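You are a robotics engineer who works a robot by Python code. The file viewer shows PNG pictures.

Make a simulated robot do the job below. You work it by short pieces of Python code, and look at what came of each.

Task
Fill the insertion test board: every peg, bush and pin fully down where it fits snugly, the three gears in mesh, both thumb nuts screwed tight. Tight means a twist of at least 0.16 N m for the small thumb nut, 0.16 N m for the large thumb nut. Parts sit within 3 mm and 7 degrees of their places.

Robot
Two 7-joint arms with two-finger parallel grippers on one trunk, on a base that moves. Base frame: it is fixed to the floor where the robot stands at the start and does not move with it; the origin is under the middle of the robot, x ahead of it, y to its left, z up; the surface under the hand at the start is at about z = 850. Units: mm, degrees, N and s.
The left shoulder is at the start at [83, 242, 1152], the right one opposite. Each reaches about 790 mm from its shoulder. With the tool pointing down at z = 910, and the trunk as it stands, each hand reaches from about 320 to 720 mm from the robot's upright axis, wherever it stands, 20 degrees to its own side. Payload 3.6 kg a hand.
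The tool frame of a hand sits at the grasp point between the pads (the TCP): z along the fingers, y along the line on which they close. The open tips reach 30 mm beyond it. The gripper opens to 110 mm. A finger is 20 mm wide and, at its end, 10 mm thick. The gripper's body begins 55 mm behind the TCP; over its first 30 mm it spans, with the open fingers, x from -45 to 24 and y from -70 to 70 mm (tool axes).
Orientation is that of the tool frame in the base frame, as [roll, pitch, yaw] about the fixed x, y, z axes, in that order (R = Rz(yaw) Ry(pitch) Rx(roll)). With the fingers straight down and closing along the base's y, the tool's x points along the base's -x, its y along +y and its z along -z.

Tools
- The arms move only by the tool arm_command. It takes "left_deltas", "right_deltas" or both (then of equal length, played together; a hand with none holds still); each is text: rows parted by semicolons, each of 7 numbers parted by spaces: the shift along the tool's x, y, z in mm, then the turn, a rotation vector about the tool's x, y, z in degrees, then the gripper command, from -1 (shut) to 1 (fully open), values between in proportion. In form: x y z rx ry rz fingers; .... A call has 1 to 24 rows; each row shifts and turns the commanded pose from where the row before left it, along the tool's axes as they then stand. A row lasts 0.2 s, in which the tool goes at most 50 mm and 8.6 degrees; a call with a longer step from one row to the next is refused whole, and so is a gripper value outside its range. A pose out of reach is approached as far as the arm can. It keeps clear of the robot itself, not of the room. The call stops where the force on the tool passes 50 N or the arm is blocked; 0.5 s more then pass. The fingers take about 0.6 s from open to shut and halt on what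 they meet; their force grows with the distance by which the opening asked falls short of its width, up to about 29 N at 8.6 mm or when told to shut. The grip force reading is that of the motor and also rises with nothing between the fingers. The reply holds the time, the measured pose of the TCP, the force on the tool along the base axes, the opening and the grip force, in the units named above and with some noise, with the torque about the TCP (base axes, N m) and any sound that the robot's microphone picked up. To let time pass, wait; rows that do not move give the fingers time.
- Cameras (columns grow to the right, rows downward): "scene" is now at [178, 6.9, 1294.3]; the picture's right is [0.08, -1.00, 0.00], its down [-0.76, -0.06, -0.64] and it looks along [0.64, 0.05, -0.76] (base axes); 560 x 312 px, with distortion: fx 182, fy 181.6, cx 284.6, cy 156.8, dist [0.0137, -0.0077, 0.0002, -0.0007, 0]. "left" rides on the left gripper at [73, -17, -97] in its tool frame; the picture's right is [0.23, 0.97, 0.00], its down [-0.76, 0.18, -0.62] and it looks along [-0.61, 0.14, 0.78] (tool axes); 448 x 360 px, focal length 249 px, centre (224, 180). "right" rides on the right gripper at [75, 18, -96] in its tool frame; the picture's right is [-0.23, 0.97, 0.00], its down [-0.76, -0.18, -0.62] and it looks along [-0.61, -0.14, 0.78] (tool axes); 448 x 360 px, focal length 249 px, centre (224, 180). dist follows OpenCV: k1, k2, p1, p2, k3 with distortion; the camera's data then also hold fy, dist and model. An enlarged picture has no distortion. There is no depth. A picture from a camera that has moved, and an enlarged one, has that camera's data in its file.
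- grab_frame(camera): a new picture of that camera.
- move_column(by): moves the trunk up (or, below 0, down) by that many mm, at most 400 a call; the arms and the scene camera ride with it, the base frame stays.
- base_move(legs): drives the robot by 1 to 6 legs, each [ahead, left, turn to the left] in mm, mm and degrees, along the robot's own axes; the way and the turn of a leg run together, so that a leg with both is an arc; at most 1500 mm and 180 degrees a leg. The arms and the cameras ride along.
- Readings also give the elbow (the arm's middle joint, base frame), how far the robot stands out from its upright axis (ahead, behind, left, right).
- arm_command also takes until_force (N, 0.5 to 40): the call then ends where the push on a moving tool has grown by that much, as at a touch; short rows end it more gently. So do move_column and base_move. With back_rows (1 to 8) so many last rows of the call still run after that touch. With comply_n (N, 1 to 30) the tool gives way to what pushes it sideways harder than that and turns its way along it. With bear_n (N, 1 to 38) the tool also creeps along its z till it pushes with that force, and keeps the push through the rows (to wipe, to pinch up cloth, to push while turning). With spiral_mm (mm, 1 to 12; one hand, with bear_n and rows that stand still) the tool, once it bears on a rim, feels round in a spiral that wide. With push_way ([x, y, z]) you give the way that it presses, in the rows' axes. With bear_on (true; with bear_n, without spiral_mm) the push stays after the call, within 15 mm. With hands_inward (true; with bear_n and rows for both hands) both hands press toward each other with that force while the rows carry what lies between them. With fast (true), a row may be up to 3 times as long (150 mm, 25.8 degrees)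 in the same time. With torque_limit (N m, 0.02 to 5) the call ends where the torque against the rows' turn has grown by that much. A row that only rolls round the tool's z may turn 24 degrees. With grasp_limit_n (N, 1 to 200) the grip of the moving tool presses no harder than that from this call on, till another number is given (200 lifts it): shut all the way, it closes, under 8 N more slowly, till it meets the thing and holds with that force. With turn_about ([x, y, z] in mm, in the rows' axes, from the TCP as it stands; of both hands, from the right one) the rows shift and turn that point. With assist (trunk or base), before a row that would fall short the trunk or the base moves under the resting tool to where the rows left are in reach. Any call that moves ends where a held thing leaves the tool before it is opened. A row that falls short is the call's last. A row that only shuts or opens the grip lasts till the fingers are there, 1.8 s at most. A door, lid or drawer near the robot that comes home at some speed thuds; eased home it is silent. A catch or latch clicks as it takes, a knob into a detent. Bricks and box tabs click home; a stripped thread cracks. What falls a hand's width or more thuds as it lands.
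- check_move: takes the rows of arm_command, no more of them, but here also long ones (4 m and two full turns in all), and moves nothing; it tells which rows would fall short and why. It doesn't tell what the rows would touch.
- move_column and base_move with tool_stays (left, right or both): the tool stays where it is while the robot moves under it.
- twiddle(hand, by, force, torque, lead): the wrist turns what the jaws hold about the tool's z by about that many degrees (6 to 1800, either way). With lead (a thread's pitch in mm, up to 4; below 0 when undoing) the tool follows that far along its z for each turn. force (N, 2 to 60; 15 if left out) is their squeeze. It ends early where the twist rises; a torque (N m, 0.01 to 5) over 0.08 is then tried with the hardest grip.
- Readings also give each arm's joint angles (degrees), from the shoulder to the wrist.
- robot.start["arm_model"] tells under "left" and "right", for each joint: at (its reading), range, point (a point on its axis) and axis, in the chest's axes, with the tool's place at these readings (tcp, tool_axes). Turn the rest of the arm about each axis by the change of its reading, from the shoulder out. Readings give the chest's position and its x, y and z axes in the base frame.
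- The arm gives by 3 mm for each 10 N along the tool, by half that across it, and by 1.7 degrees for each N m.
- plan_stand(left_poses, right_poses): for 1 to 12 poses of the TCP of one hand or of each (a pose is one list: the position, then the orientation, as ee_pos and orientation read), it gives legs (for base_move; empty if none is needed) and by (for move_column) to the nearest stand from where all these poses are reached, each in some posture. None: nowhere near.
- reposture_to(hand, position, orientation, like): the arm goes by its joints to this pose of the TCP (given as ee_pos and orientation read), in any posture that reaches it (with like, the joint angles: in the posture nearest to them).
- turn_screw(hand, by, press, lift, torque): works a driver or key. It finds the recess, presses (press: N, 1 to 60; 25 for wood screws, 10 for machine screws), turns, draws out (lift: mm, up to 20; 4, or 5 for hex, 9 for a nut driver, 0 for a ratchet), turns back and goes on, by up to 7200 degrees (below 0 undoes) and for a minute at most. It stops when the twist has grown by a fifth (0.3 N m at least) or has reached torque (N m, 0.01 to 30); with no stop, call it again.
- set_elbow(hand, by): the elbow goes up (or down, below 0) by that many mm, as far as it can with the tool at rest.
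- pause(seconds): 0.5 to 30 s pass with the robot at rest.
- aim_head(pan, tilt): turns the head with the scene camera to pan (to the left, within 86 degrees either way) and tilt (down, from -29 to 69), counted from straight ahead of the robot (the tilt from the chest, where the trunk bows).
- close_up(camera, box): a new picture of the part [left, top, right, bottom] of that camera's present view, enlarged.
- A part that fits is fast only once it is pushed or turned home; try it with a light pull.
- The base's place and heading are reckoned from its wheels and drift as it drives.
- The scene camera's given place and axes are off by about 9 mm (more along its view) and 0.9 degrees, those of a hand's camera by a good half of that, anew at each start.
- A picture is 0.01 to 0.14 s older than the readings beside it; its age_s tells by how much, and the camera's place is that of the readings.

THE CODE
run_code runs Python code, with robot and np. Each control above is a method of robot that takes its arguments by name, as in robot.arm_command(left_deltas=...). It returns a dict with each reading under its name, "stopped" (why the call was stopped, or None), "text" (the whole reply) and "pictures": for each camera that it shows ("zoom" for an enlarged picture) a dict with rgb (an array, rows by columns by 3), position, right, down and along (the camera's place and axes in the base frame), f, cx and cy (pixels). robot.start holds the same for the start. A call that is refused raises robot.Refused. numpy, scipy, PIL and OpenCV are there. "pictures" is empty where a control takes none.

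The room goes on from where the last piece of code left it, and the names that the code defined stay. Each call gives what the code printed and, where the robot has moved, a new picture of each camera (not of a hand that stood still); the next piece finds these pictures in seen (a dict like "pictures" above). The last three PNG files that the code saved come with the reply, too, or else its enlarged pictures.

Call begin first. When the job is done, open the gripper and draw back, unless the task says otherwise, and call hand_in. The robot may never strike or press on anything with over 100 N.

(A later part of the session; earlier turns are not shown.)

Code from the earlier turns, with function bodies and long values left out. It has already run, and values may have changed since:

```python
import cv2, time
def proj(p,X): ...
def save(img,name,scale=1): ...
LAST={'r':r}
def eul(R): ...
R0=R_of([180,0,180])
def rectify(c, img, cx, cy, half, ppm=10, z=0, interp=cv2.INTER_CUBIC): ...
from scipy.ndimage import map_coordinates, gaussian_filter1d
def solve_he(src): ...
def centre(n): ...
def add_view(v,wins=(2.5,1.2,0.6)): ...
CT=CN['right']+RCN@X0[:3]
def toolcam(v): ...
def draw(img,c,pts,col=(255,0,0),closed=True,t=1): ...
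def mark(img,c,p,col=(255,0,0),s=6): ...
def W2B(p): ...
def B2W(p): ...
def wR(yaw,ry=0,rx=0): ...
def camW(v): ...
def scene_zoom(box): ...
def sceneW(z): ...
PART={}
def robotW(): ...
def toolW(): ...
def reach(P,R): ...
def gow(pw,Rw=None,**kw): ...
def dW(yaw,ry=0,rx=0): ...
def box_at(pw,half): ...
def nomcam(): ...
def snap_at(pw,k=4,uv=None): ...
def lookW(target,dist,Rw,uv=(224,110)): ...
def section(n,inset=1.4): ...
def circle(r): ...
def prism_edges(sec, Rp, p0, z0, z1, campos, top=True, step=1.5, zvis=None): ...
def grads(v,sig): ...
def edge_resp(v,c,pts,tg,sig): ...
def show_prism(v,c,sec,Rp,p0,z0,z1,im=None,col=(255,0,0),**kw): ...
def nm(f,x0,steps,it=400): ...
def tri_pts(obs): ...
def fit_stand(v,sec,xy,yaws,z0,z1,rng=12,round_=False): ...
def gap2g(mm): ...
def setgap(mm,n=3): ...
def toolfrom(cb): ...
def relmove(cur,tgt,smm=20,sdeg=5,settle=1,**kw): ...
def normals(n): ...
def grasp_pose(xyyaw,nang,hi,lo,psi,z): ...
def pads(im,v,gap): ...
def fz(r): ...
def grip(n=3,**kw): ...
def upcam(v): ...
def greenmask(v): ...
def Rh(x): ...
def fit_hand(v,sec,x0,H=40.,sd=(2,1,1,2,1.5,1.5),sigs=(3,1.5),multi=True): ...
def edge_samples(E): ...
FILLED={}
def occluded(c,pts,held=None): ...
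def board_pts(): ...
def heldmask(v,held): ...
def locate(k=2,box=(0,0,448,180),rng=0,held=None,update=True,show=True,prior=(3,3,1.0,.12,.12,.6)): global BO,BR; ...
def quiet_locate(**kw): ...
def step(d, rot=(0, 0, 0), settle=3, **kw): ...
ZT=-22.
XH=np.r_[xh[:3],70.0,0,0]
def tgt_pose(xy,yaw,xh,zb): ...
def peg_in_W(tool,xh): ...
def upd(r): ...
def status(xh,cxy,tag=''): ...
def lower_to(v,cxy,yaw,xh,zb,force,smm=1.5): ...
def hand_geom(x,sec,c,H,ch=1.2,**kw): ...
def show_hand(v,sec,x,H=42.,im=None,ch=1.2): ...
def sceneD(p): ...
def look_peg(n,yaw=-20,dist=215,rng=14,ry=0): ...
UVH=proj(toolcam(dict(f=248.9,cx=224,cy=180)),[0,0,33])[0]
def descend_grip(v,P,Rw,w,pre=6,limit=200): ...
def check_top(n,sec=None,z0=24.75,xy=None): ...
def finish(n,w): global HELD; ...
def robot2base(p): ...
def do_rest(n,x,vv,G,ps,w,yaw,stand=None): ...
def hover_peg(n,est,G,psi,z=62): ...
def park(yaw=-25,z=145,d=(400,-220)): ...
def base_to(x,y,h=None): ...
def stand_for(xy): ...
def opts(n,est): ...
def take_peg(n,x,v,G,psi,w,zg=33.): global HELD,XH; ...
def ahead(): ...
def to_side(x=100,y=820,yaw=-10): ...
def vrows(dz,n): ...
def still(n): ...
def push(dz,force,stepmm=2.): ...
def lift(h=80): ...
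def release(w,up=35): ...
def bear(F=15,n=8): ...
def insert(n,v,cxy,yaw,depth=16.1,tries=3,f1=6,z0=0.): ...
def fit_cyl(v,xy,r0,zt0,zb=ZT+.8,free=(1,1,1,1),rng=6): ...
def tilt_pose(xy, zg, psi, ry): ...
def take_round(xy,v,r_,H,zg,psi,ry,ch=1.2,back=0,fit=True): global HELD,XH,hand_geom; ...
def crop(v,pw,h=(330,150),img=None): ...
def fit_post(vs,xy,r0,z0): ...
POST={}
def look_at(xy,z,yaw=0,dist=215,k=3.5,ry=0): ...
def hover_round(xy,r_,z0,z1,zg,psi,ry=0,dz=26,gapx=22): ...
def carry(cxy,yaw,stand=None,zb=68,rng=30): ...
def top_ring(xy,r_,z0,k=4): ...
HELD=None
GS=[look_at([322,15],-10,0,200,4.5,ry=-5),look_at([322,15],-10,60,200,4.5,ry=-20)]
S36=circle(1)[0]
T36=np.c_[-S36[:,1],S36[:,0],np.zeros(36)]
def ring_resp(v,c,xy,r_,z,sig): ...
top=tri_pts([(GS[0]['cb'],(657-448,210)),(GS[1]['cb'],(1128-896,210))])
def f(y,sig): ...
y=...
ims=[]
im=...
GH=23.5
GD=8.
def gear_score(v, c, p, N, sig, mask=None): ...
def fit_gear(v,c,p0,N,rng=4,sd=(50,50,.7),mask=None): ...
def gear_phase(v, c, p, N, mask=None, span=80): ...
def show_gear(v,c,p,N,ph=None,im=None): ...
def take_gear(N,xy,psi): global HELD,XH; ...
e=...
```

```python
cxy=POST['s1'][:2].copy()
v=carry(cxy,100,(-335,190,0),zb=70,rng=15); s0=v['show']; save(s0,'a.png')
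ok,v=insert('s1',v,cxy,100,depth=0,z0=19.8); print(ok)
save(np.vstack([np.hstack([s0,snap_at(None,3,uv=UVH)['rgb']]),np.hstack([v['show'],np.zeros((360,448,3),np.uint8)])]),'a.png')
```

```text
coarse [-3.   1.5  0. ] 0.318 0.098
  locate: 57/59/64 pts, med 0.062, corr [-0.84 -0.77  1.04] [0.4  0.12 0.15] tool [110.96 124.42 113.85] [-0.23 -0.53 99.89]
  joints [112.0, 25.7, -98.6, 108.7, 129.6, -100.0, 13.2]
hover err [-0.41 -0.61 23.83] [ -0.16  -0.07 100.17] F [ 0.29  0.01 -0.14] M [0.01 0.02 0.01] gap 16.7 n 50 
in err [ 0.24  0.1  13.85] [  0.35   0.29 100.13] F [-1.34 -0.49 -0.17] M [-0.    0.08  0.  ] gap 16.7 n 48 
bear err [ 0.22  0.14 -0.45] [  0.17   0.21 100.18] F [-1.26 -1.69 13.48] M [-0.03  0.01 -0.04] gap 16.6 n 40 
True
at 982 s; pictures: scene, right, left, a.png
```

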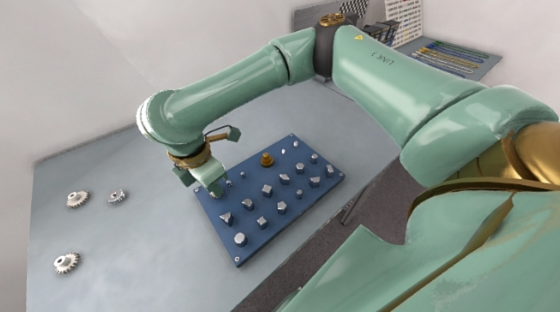

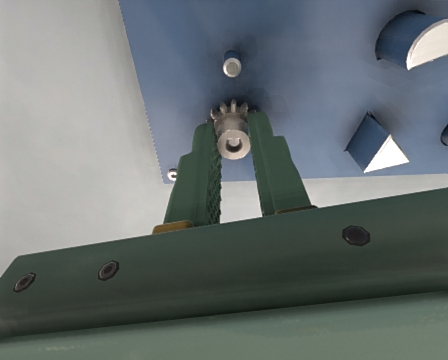

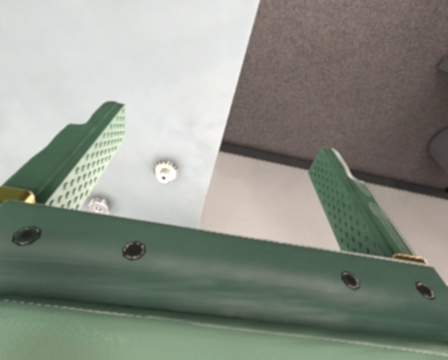

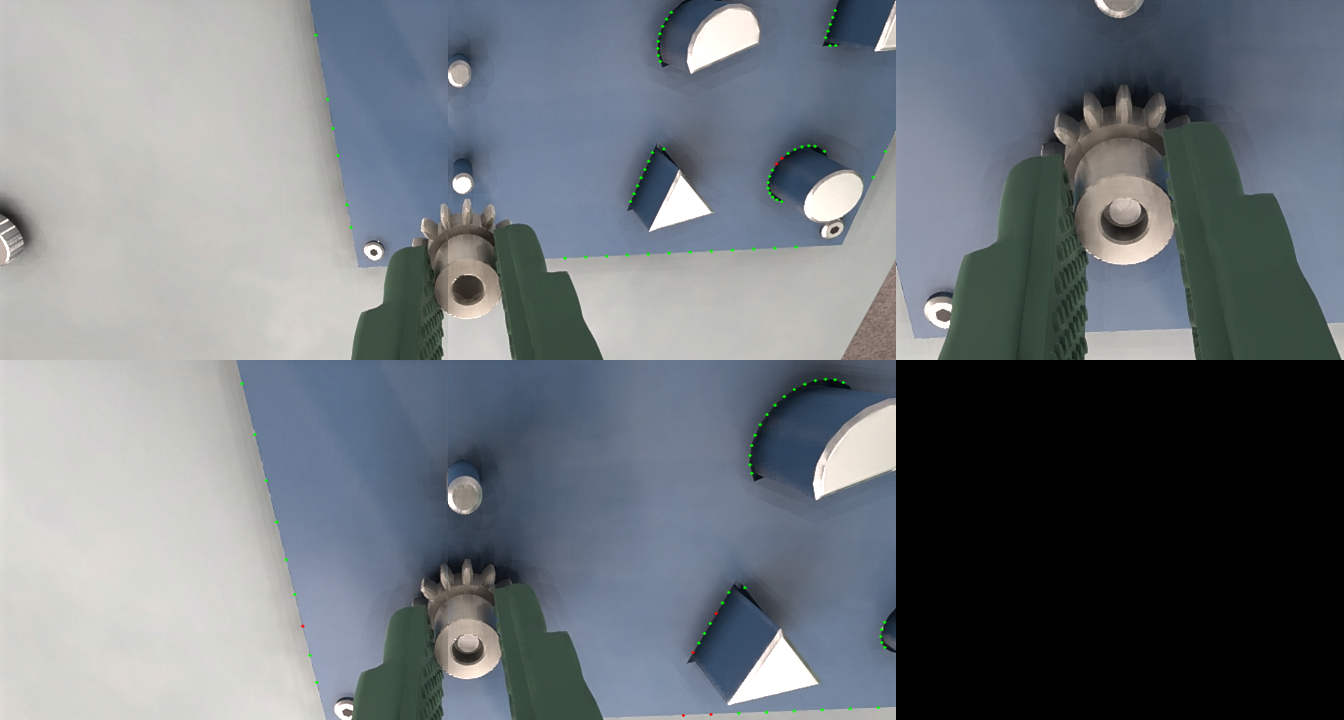

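```python
def gear_on_board(n,N,show=None):
    v=quiet_locate(); xy=POST[n][:2]; vz=snap_at(np.r_[xy,10],3); c=dict(v['cb'],f=vz['f'],cx=vz['cx'],cy=vz['cy'])
    p,e=fit_gear(vz,c,np.r_[xy,0],N,rng=0,sd=(.3,.3,3)); ph=gear_phase(vz,c,p,N,greenmask(vz)); print(n,p-np.r_[xy,0],round(e,3),ph,'n',v['n'])
    return ph[0],show_gear(vz,c,p,N,ph[0])
release(18); HELD=None; setgap(70); FILLED['gS']=(POST['s1'][:2],17,9); FILLED['gSh']=(POST['s1'][:2],10,24)
PHS,im=gear_on_board('s1',14)
gow(np.r_[toolW()[0][:2],150]); gow(np.r_[toolW()[0][:2],150],dW(0)); to_side(-70,840,0)
v=look_at(PART['gearL'],-12,0,215,2.5); p,e=fit_gear(v,v['cb'],np.r_[PART['gearL'],ZT],22,rng=16); ph=gear_phase(v,v['cb'],p,22); print(p,e,ph)
save(np.hstack([im,show_gear(v,v['cb'],p,22,ph[0])]),'a.png',1.5)
```

```text
s1 [ 0.09  0.15 -0.07] -0.393 (np.float64(9.3795203263453), 14, np.float64(0.3513989502841654)) n 51
[334.53 404.58 -22.21] -0.34013589536673244 (np.float64(6.8234344382774195), 22, np.float64(0.26789991715856304))
at 1008 s; pictures: scene, right, left, a.png
```

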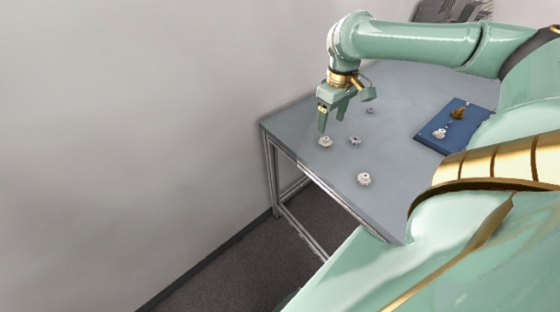

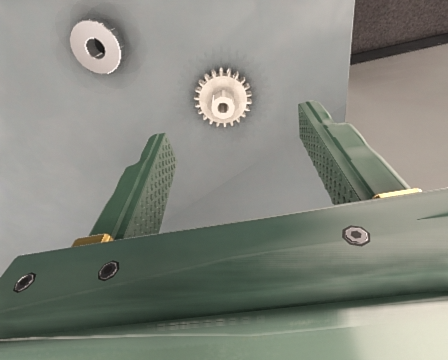

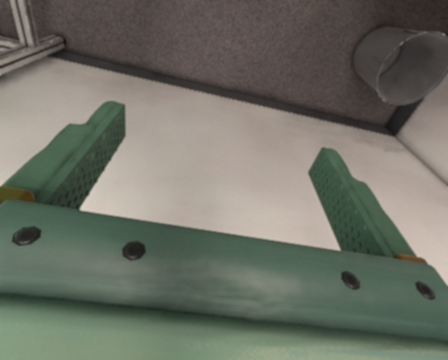

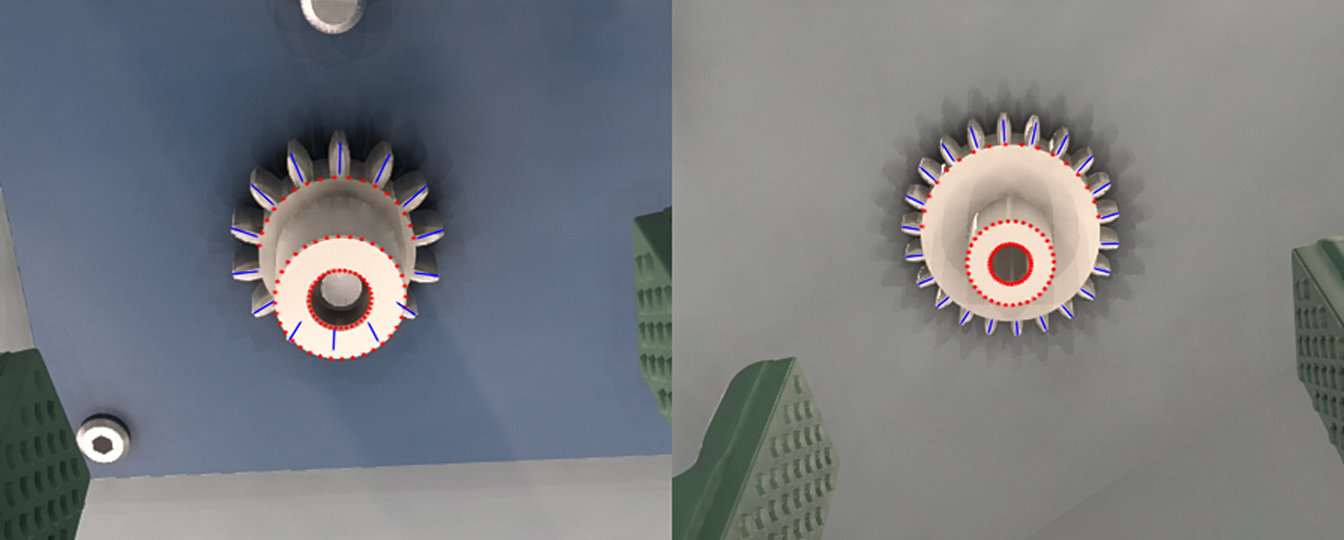

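```python
def take_gear(N,xy,psi):
    global XH,HELD
    zg=ZT+GD+3+8; P,Rw=tilt_pose(xy,zg,psi,0)
    gow(np.r_[P[:2],max(toolW()[0][2],80)],Rw); setgap(56); gow(P+[0,0,26],Rw,smm=15); upd(robot.pause(seconds=.5))
    v=snap_at(np.r_[xy[:2],-12],3); p,e=fit_gear(v,v['cb'],np.r_[xy[:2],ZT],N); ph=gear_phase(v,v['cb'],p,N,greenmask(v)); print('hover',p,e,ph)
    im=show_gear(v,v['cb'],p,N,ph[0])
    if e>-.2 or np.linalg.norm(p[:2]-xy[:2])>3.6: save(im,'a.png',1.5); raise RuntimeError('gear not where expected')
    P,Rw=tilt_pose(p[:2],zg+p[2]-ZT,psi,0); zt=descend_grip(v,P,Rw,18); psi_real=eul(toolW()[1]@R0.T)[2]; lift(80)
    x0=np.array([0,.2,p[2]-zt]); vh=snap_at(None,3,uv=proj(upcam(dict(f=248.9,cx=224,cy=180)),x0+[0,0,10])[0]); c=upcam(vh); m=greenmask(vh)
    ph_,e=fit_gear(vh,c,x0,N,rng=2,sd=(2,.25,.7),mask=m); pz=gear_phase(vh,c,ph_,N,m,span=50); pt=(ph[0]-psi_real+180/N)%(360/N)-180/N
    print('in hand',x0,ph_,e,'phase',pz,'from table',pt,'gap',LAST['r']['right_finger_gap'])
    XH=np.r_[ph_,0,0,0]; HELD=(XH,N+2,GH); return pt,np.hstack([im,show_gear(vh,c,ph_,N,pt)])
def mesh_psi(phA,NA,xyA,NB,xyB,PH,near):
    th=np.degrees(np.arctan2(*(xyB-xyA)[::-1])); phB=th+180-(phA-th)*NA/NB+180/NB
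    return near+((phB-PH-near+180/NB)%(360/NB)-180/NB)
PH,im=take_gear(22,p[:2],0); save(im,'a.png',1.5)
psiL=mesh_psi(PHS,14,POST['s1'][:2],22,POST['s2'][:2],PH,100); print(psiL)
```

```text
hover [335.26 404.73 -22.66] -0.3052649569711956 (np.float64(6.516176586462806), 22, np.float64(0.26451623993245))
grip gap 16.9 gf 28.9 F [0.24, 0.23, 0.34] M [-0.02, -0.02, 0.0]
in hand [  0.     0.2  -40.82] [ -1.32   0.2  -41.27] -0.23086275253398153 phase (np.float64(6.059726653300263), 22, np.float64(0.11448459312102544)) from table 6.505585604389291 gap 16.9
93.76415899423465
at 1016 s; pictures: scene, right, a.png
```

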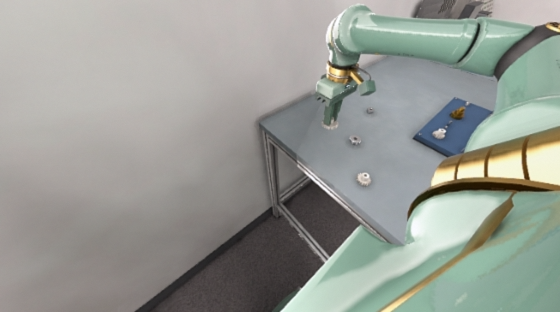

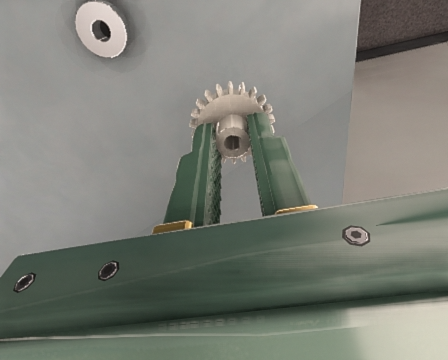

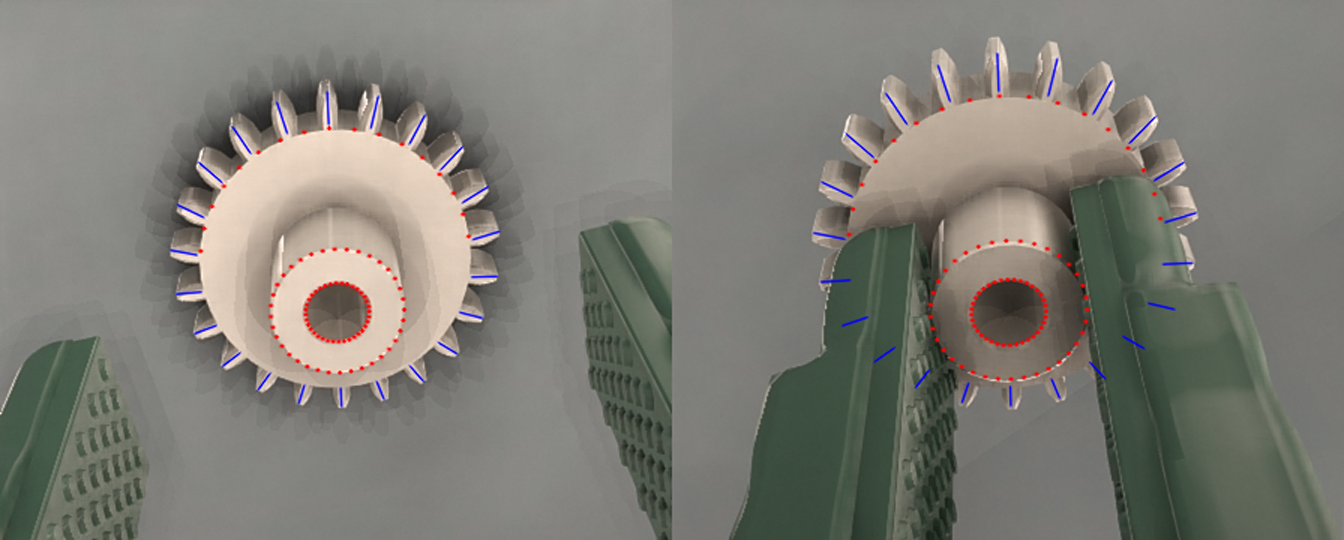

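```python
def put_gear(n,psi,stand=(-335,190,0)):
    cxy=POST[n][:2].copy()
    v=carry(cxy,psi,stand,zb=75,rng=32); s0=v['show']; save(s0,'a.png')
    if v['n']<35: raise RuntimeError('poor fix')
    relmove(v['tool'],tgt_pose(cxy,psi,XH,75),settle=1); v=quiet_locate(held=HELD)
    relmove(v['tool'],tgt_pose(cxy,psi,XH,38),settle=2,smm=12); v,pp=status(XH,cxy,'stage'); v['n']=max(v['n'],40 if v['n']>25 else 0)
    ok,v=insert(n,v,cxy,psi,depth=0,z0=19.8); print(ok)
    save(np.vstack([np.hstack([s0,snap_at(None,2.5,uv=UVH)['rgb']]),np.hstack([v['show'],np.zeros((360,448,3),np.uint8)])]),'a.png'); return ok
ok=put_gear('s2',psiL)
```

```text
coarse [14.5 10.   1. ] 0.329 0.07
  locate: 56/69/80 pts, med 0.061, corr [14.74  8.17  0.55] [ 0.28 -0.04  1.11] tool [124.5   97.53 116.97] [-0.28 -0.39 94.43]
  joints [105.3, 29.9, -90.8, 110.0, 129.8, -109.3, 21.5]
stage err [-1.09  0.15 36.41] [ 0.15 -0.   94.02] F [ 0.18  0.44 -0.95] M [-0.01  0.01  0.01] gap 16.9 n 63 
hover err [ 0.42 -0.49 24.94] [ 0.27  0.1  93.48] F [-0.25 -0.11 -0.54] M [ 0.02 -0.03 -0.01] gap 16.9 n 53 
in err [-0.17  0.61 13.82] [-0.07  0.66 94.03] F [ 0.72 -0.56 -0.23] M [-0.04  0.01 -0.01] gap 16.9 n 43 
bear err [-0.21  0.2  -1.46] [-0.13  0.35 93.98] F [ 1.82 -2.68 14.1 ] M [-0.09  0.04  0.05] gap 16.9 n 35 
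True
at 1040 s; pictures: scene, right, left, a.png
```

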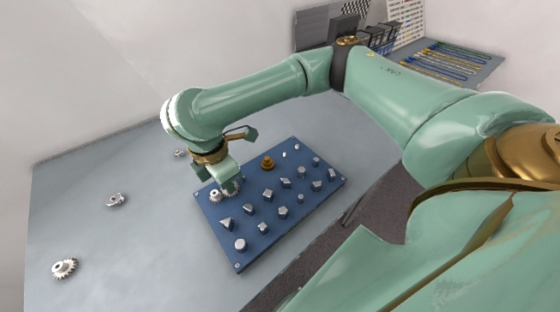

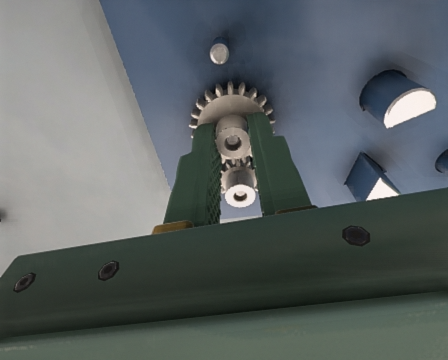

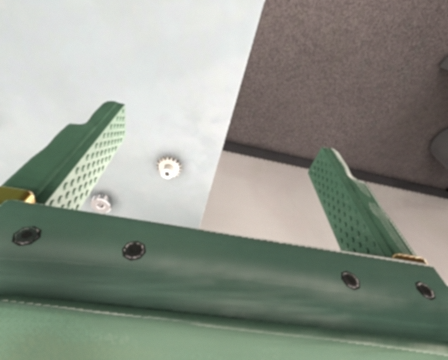

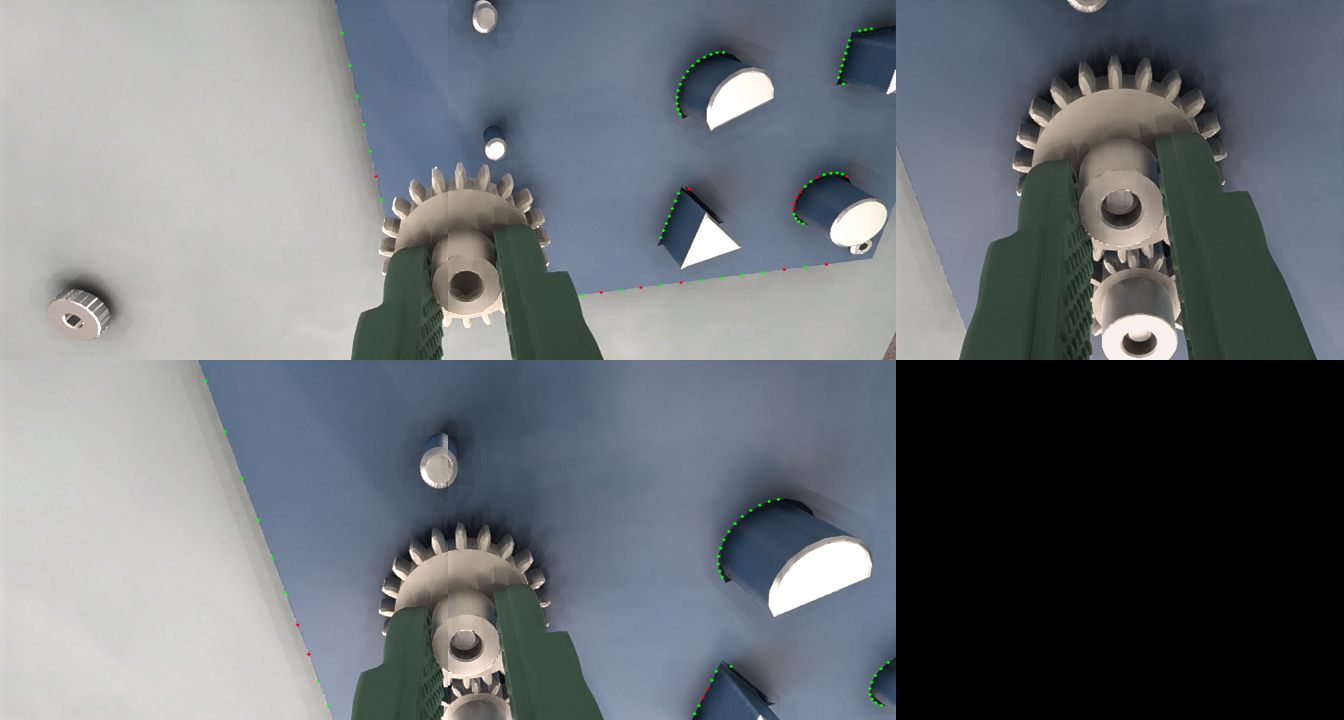

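```python
release(18); HELD=None; setgap(70); FILLED['gL']=(POST['s2'][:2],25,9); FILLED['gLh']=(POST['s2'][:2],10,24)
PHL,im=gear_on_board('s2',22)
gow(np.r_[toolW()[0][:2],150]); gow(np.r_[toolW()[0][:2],150],dW(0)); to_side(-200,840,0)
v=look_at([170,430],-12,0,215,2.5); p,e=fit_gear(v,v['cb'],[170,430,ZT],18,rng=18); ph=gear_phase(v,v['cb'],p,18); print(p,e,ph)
PH,im2=take_gear(18,p[:2],0); save(np.hstack([im,im2]),'a.png')
psiM=mesh_psi(PHL,22,POST['s2'][:2],18,POST['s3'][:2],PH,100); print(psiM)
```

```text
s2 [-0.02  0.25 -0.53] -0.352 (np.float64(2.49407238793809), 22, np.float64(0.4178122179192169)) n 47
[164.04 432.63 -22.27] -0.3368796486356744 (np.float64(-6.045101196821189), 18, np.float64(0.2791645475370238))
hover [164.45 433.83 -22.58] -0.3023587300236721 (np.float64(-6.099959403892299), 18, np.float64(0.2743803650749758))
grip gap 17.3 gf 28.5 F [0.18, 0.15, 0.05] M [0.01, 0.0, -0.01]
in hand [  0.    0.2 -41.1] [  0.55   0.22 -41.59] -0.20716449919075408 phase (np.float64(-7.329550105211526), 18, np.float64(0.10622376429058204)) from table -5.947944330366674 gap 17.3
92.40668541726302
at 1073 s; pictures: scene, right, left, a.png
```

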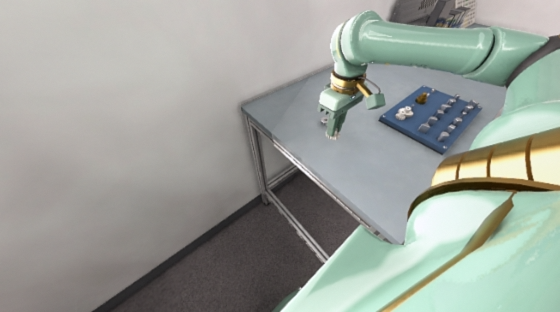

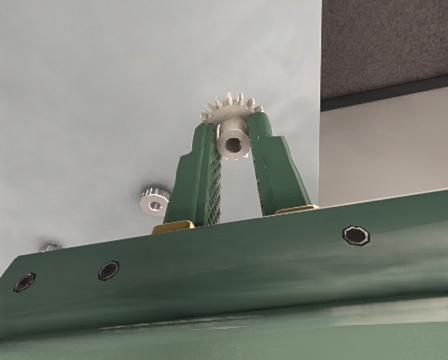

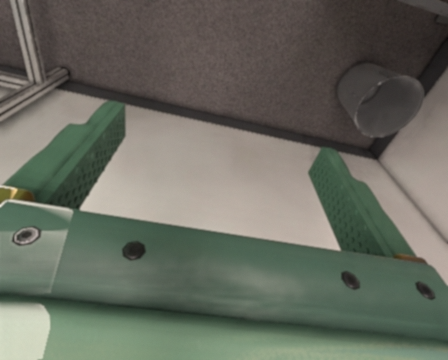

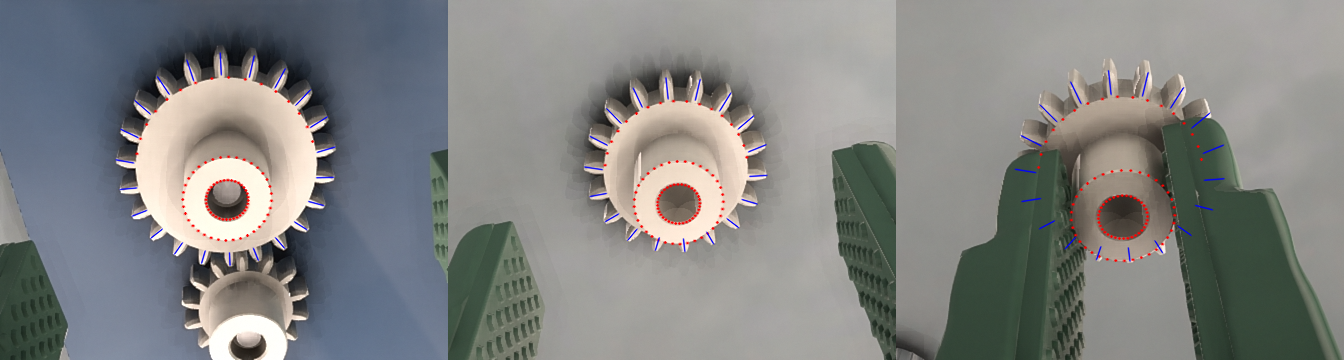

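```python
ok=put_gear('s3',psiM)
```

```text
coarse [16. 10.  1.] 0.314 0.072
  locate: 83/97/111 pts, med 0.054, corr [16.83  8.52 -0.21] [0.26 0.03 1.12] tool [125.18  55.62 116.79] [-0.   -0.39 93.91]
  joints [104.1, 35.5, -90.4, 113.4, 129.5, -110.0, 19.8]
stage err [ 0.58 -0.16 37.27] [-0.25  0.1  92.44] F [0.36 0.29 0.06] M [ 0.01  0.02 -0.02] gap 17.3 n 81 
hover err [-0.02  0.04 24.48] [-0.28  0.02 92.43] F [-0.34  0.5  -0.41] M [-0.01 -0.02  0.  ] gap 17.3 n 47 
in err [ 0.02  0.13 16.29] [ 0.17 -0.27 92.46] F [ 0.05  1.36 -1.  ] M [ 0.02  0.   -0.01] gap 17.3 n 42 STOP
bear err [-1.45  1.81  0.15] [-2.77  1.2  91.93] F [-1.41 -0.47 13.79] M [-0.03  0.06  0.02] gap 17.3 n 29 
True
at 1096 s; pictures: scene, right, left, a.png
```

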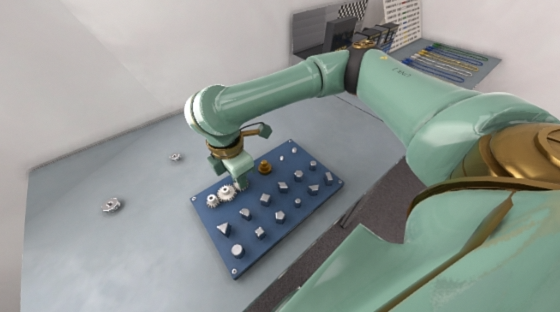

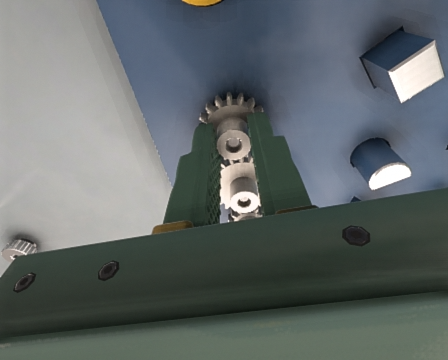

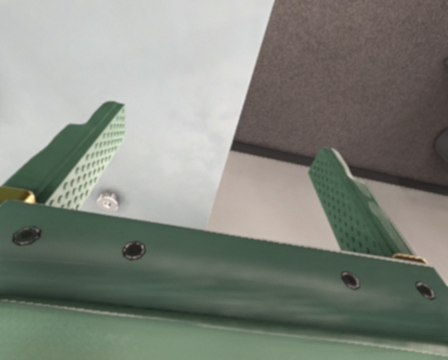

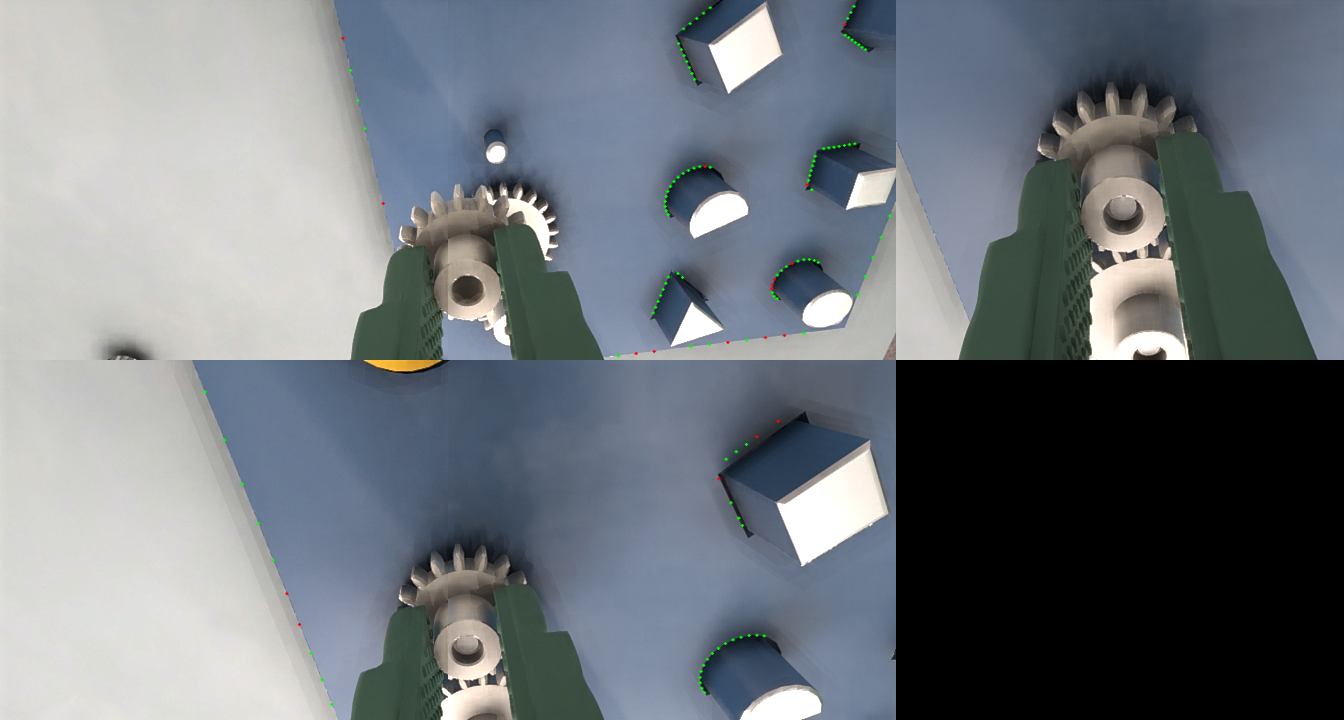

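```python
print(toolW()[0]); release(18); HELD=None; setgap(110); FILLED['gM']=(POST['s3'][:2],21,9); FILLED['gMh']=(POST['s3'][:2],10,24)
gow(toolW()[0]+[0,0,30]); gow([100,85,120],dW(20))
Rw=dW(13,10); gow(lookW([110,85,8],215,Rw,uv=(224,100)),Rw); upd(robot.pause(seconds=.5))
v=locate(k=3,box=(0,0,448,240),show=False); im=np.clip(v['im'],0,255).astype(np.uint8).copy()
for n,N in (('s1',14),('s2',22),('s3',18)):
    xy=POST[n][:2]; p,e=fit_gear(v,v['cb'],np.r_[xy,0],N,rng=0,sd=(.3,.3,3)); print(n,p-np.r_[xy,0],e)
save(crop(v,[110,82,8],(300,130),im),'a.png',2)
```

```text
[110.02  45.59  41.35]
  locate: 46/49/49 pts, med 0.052, corr [-0.05 -0.55  1.69] [0.2  0.11 0.16] tool [119.13  95.71 114.5 ] [ 0.48  9.95 13.2 ]
s1 [ 0.08 -0.06  0.01] -0.38574661244523967
s2 [-0.03 -0.07 -0.48] -0.3931889486243375
s3 [ 0.25 -0.26  0.5 ] -0.3454855177968172
at 1104 s; pictures: scene, right, a.png
```

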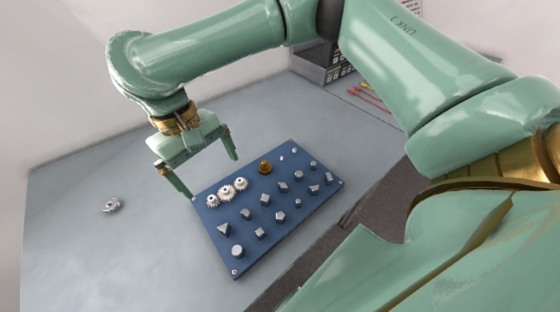

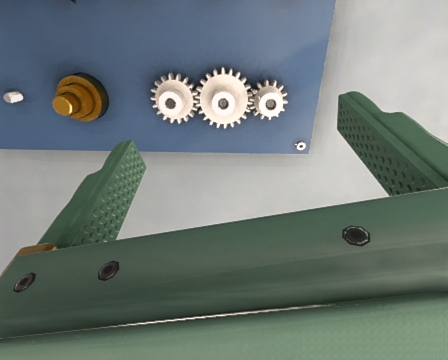

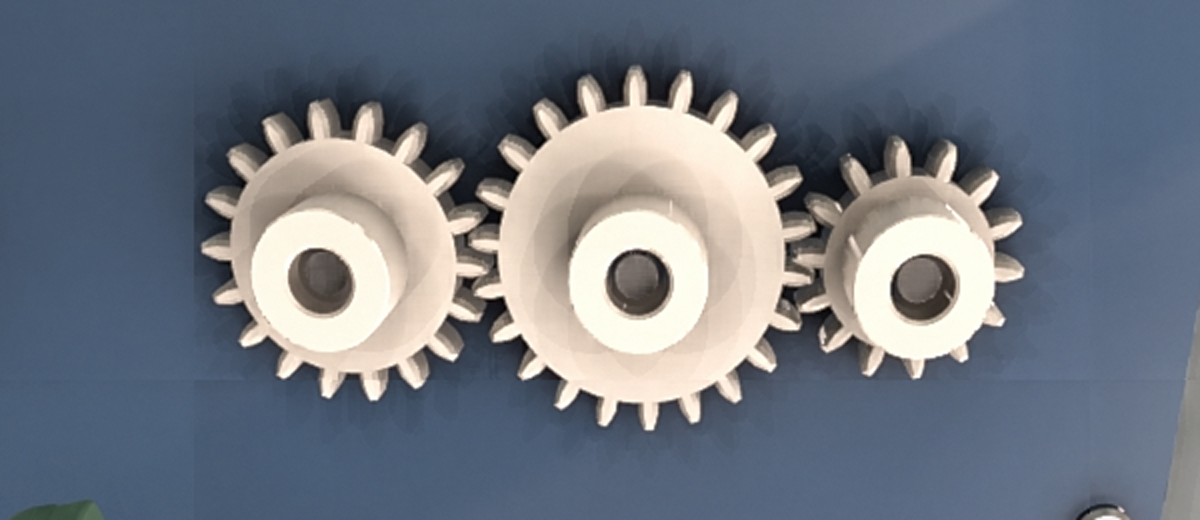

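```python
gow(np.r_[toolW()[0][:2],150],dW(0)); setgap(70); to_side(-80,830,0)
NV=[look_at([276,322],-15,0,200,4,ry=-5),look_at([276,322],-15,60,200,4,ry=-22)]; ims=[]
for v in NV:
    y,e=min([fit_cyl(v,[276,322],r_,zt,zb=ZT+.2,rng=14) for r_,zt in((15,-11),(17,-11))],key=lambda t:t[1]); print(y,e)
    pr=[(round(ring_resp(v,v['cb'],y[:2],r_,y[3],1),3),round(r_,1)) for r_ in np.arange(3,10,.1)]; print(sorted(pr)[-4:])
    ims.append(show_prism(v,v['cb'],circle(y[2]),np.eye(3),np.r_[y[:2],0],ZT+.2,y[3]))
save(np.hstack(ims),'a.png',1.5)
```

```text
[277.6  325.59  17.44 -11.71] -0.3017901507126057
[(np.float64(0.425), np.float64(6.4)), (np.float64(0.425), np.float64(6.7)), (np.float64(0.453), np.float64(6.5)), (np.float64(0.453), np.float64(6.6))]
[277.7  329.31  17.57 -11.41] -0.3467630022028425
[(np.float64(0.39), np.float64(6.4)), (np.float64(0.401), np.float64(6.7)), (np.float64(0.418), np.float64(6.5)), (np.float64(0.422), np.float64(6.6))]
at 1127 s; pictures: scene, right, left, a.png
```

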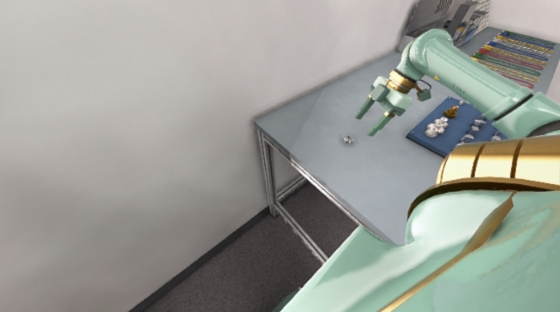

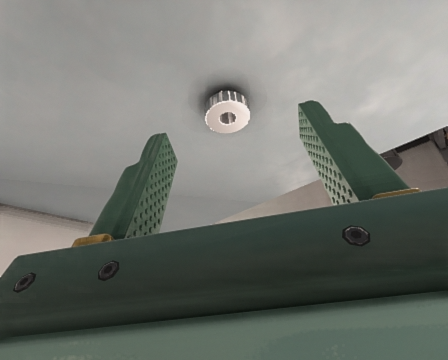

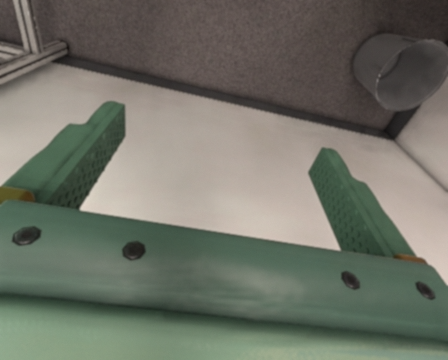

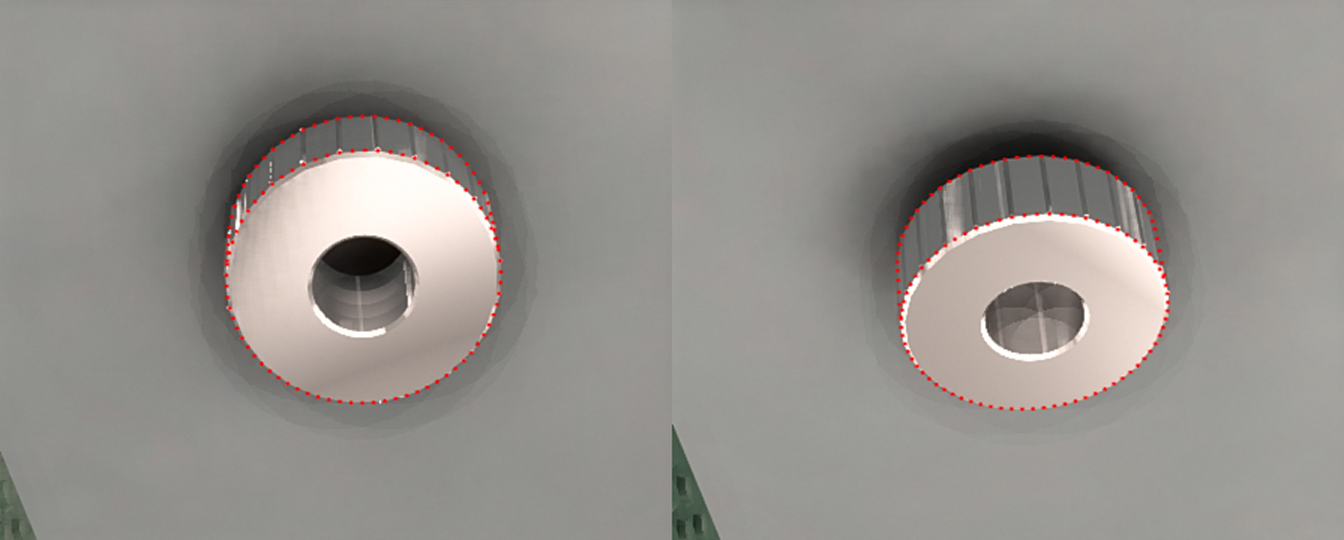

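```python
Rw=dW(20,-45); P=lookW([277,324,-15],290,Rw); print(P,P+Rw@CT,P+Rw@[10,0,30]); 
gow(np.r_[P[:2],140],Rw); gow(P,Rw,smm=20); upd(robot.pause(seconds=.5)); v=snap_at([277,324,-15],6); NV.append(v)
im=v['rgb'].copy(); save(im,'a.png',2)
print(tri_pts([(NV[0]['cb'],(363/1.5,286/1.5)),(NV[1]['cb'],(1035/1.5-448,321/1.5))]))
```

```text
[128.43 285.44  77.54] [ 19.31 256.12  99.4 ] [141.72 290.28  49.25]
[275.2  325.84  -6.85]
at 1131 s; pictures: scene, right, a.png
```

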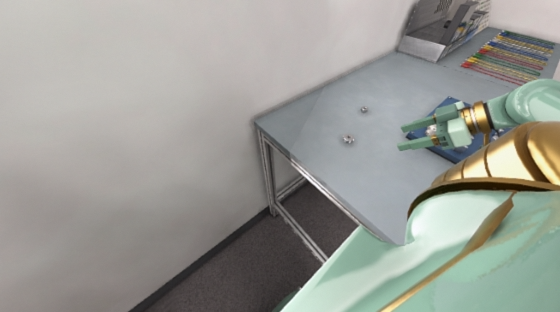

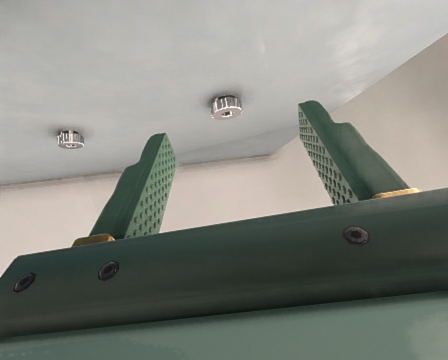

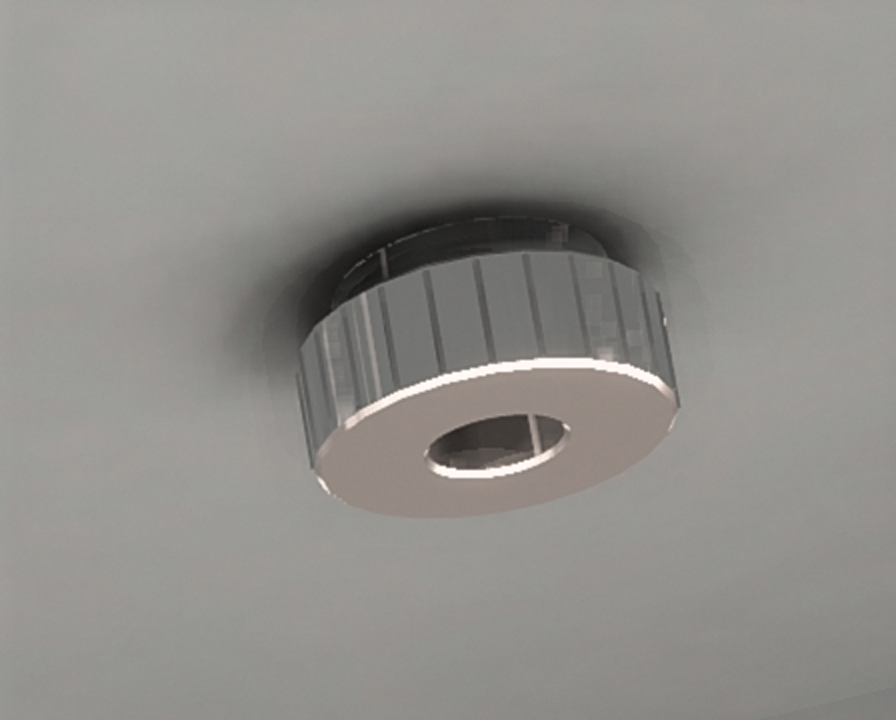

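```python
def f(y,sig):
    t=0
    for i,v in enumerate(NV):
        o=y[5+3*i:8+3*i]; p0=np.array([y[0],y[1],0])+o
        t-=edge_resp(v,v['cb'],*prism_edges(circle(y[2]),np.eye(3),p0,y[3],y[4],v['cb']['position'])[:2],sig).mean()
    return t+.004*np.sum(y[5:]**2)
from scipy.optimize import minimize
y=np.r_[275.2,325.5,17.1,-17.5,-7.3,np.zeros(9)]
for sig in (6,3,1.5): y=minimize(lambda y:f(y,sig),y,method='Powell',options=dict(xtol=.02,maxiter=8)).x
print(y)
v=NV[2]; p0=np.array([y[0],y[1],0])+y[11:14]
best=max((edge_resp(v,v['cb'],*[a[m] for a in (np.c_[p0[:2]+r_*S36,np.full(36,z+p0[2])],T36) for m in [S36@np.array([-.96,-.27])>.2]],1.5).mean(),r_,z) for r_ in np.arange(11,15,.2) for z in np.arange(-25,-20.5,.2)); print(best)
im=show_prism(v,v['cb'],circle(y[2]),np.eye(3),p0,y[3],y[4]); draw(im,v['cb'],np.c_[p0[:2]+best[1]*S36,np.full(36,best[2]+p0[2])],(0,255,255)); save(im,'a.png',1.5)
NL=y.copy()
```

```text
[275.47 326.41  17.03 -17.15  -7.09  -0.11  -0.48  -0.25  -0.28  -0.52  -0.19   0.07   0.38   0.45]
(np.float64(0.29193477538215207), np.float64(14.799999999999986), np.float64(-23.000000000000007))
at 1131 s; pictures: a.png
```

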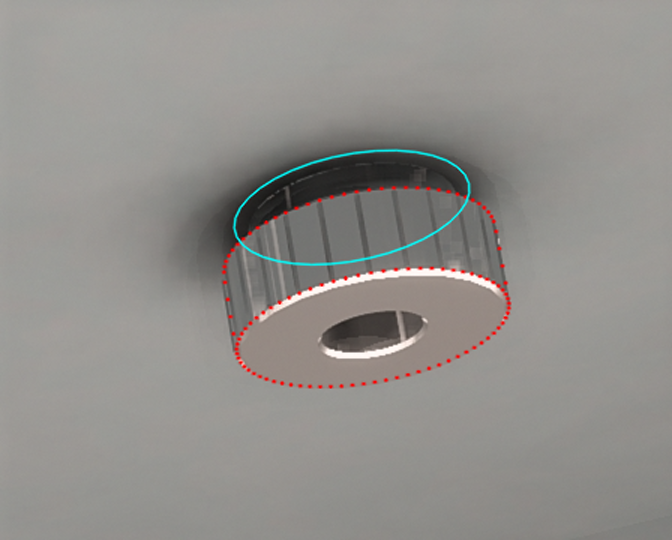

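```python
gow(toolW()[0]+[0,0,70]); gow([255,325,120],dW(10))
x,vv,good=hover_round(NL[:2],17.03,-17.1,-7.1,-9,10,dz=24)
if good:
    vh,xh,x0=take_round(x,vv,17.03,19.8,-9,10,0,ch=4.9); save(np.hstack([vv['show'],vh['show']]),'a.png',1.4)
else: save(vv['show'],'a.png',1.4)
```

```text
hover [275.74 325.71   0.53] -0.356 True 339.1021091538464
grip gap 32.5 gf 29.0 F [-0.17, -0.03, 0.45] M [0.02, -0.01, -0.02]
in hand [  0.     0.25 -34.59   0.     0.     0.  ] -> [ -0.     0.23 -33.82  -0.    -0.2   -0.44] -0.221 gap 32.5
at 1144 s; pictures: scene, right, a.png
```

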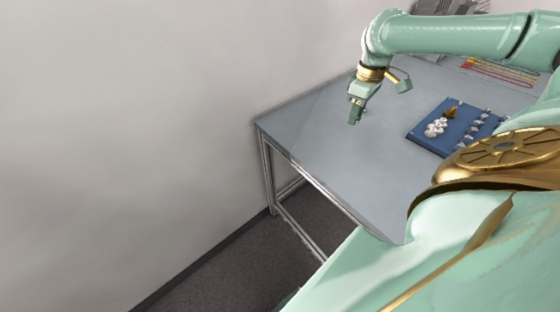

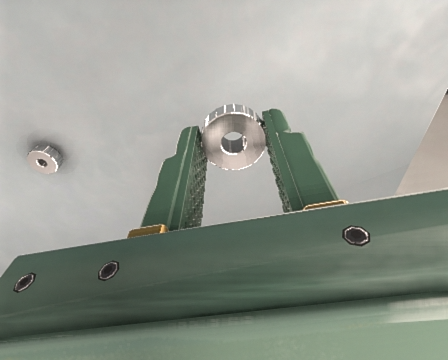

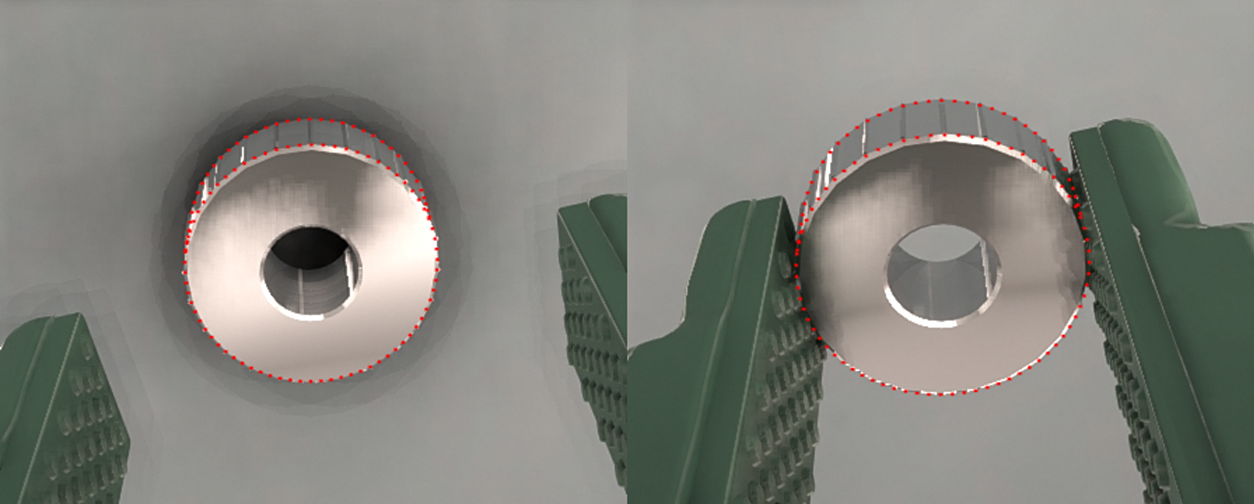

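```python
cxy=POST['nL'][:2].copy(); psi=150
v=carry(cxy,psi,(-335,60,0),zb=80,rng=32); s0=v['show']
relmove(v['tool'],tgt_pose(cxy,psi,XH,80),settle=1); v=quiet_locate(held=HELD)
relmove(v['tool'],tgt_pose(cxy+[-22,13],psi,XH,45),settle=2,smm=12); v,pp=status(XH,cxy,'stage')
vz=snap_at(np.r_[cxy,6],6); c=dict(v['cb'],f=vz['f'],cx=vz['cx'],cy=vz['cy']); im=vz['rgb'].copy()
d=c['position'][:2]-cxy; d/=np.linalg.norm(d); t_=np.array([-d[1],d[0]])
for z in range(0,14,2): mark(im,c,np.r_[cxy+d*6+t_*7,z],(255,0,0),3)
save(np.hstack([s0,im]),'a.png'); save(im,'b.png',2)
```

```text
coarse [19. 19.  1.] 0.319 0.081
  locate: 35/55/58 pts, med 0.082, corr [19.17 19.5  -0.57] [0.01 0.04 1.21] tool [ 129.83 -122.08  111.22] [  0.05   0.21 151.24]
  joints [82.7, 42.0, -64.9, 115.6, 135.3, -137.0, -29.4]
stage err [-23.26  13.65  45.38] [  0.35  -0.13 149.79] F [-0.21  0.22 -1.37] M [0. 0. 0.] gap 32.5 n 35
at 1163 s; pictures: scene, right, left, a.png, b.png
```

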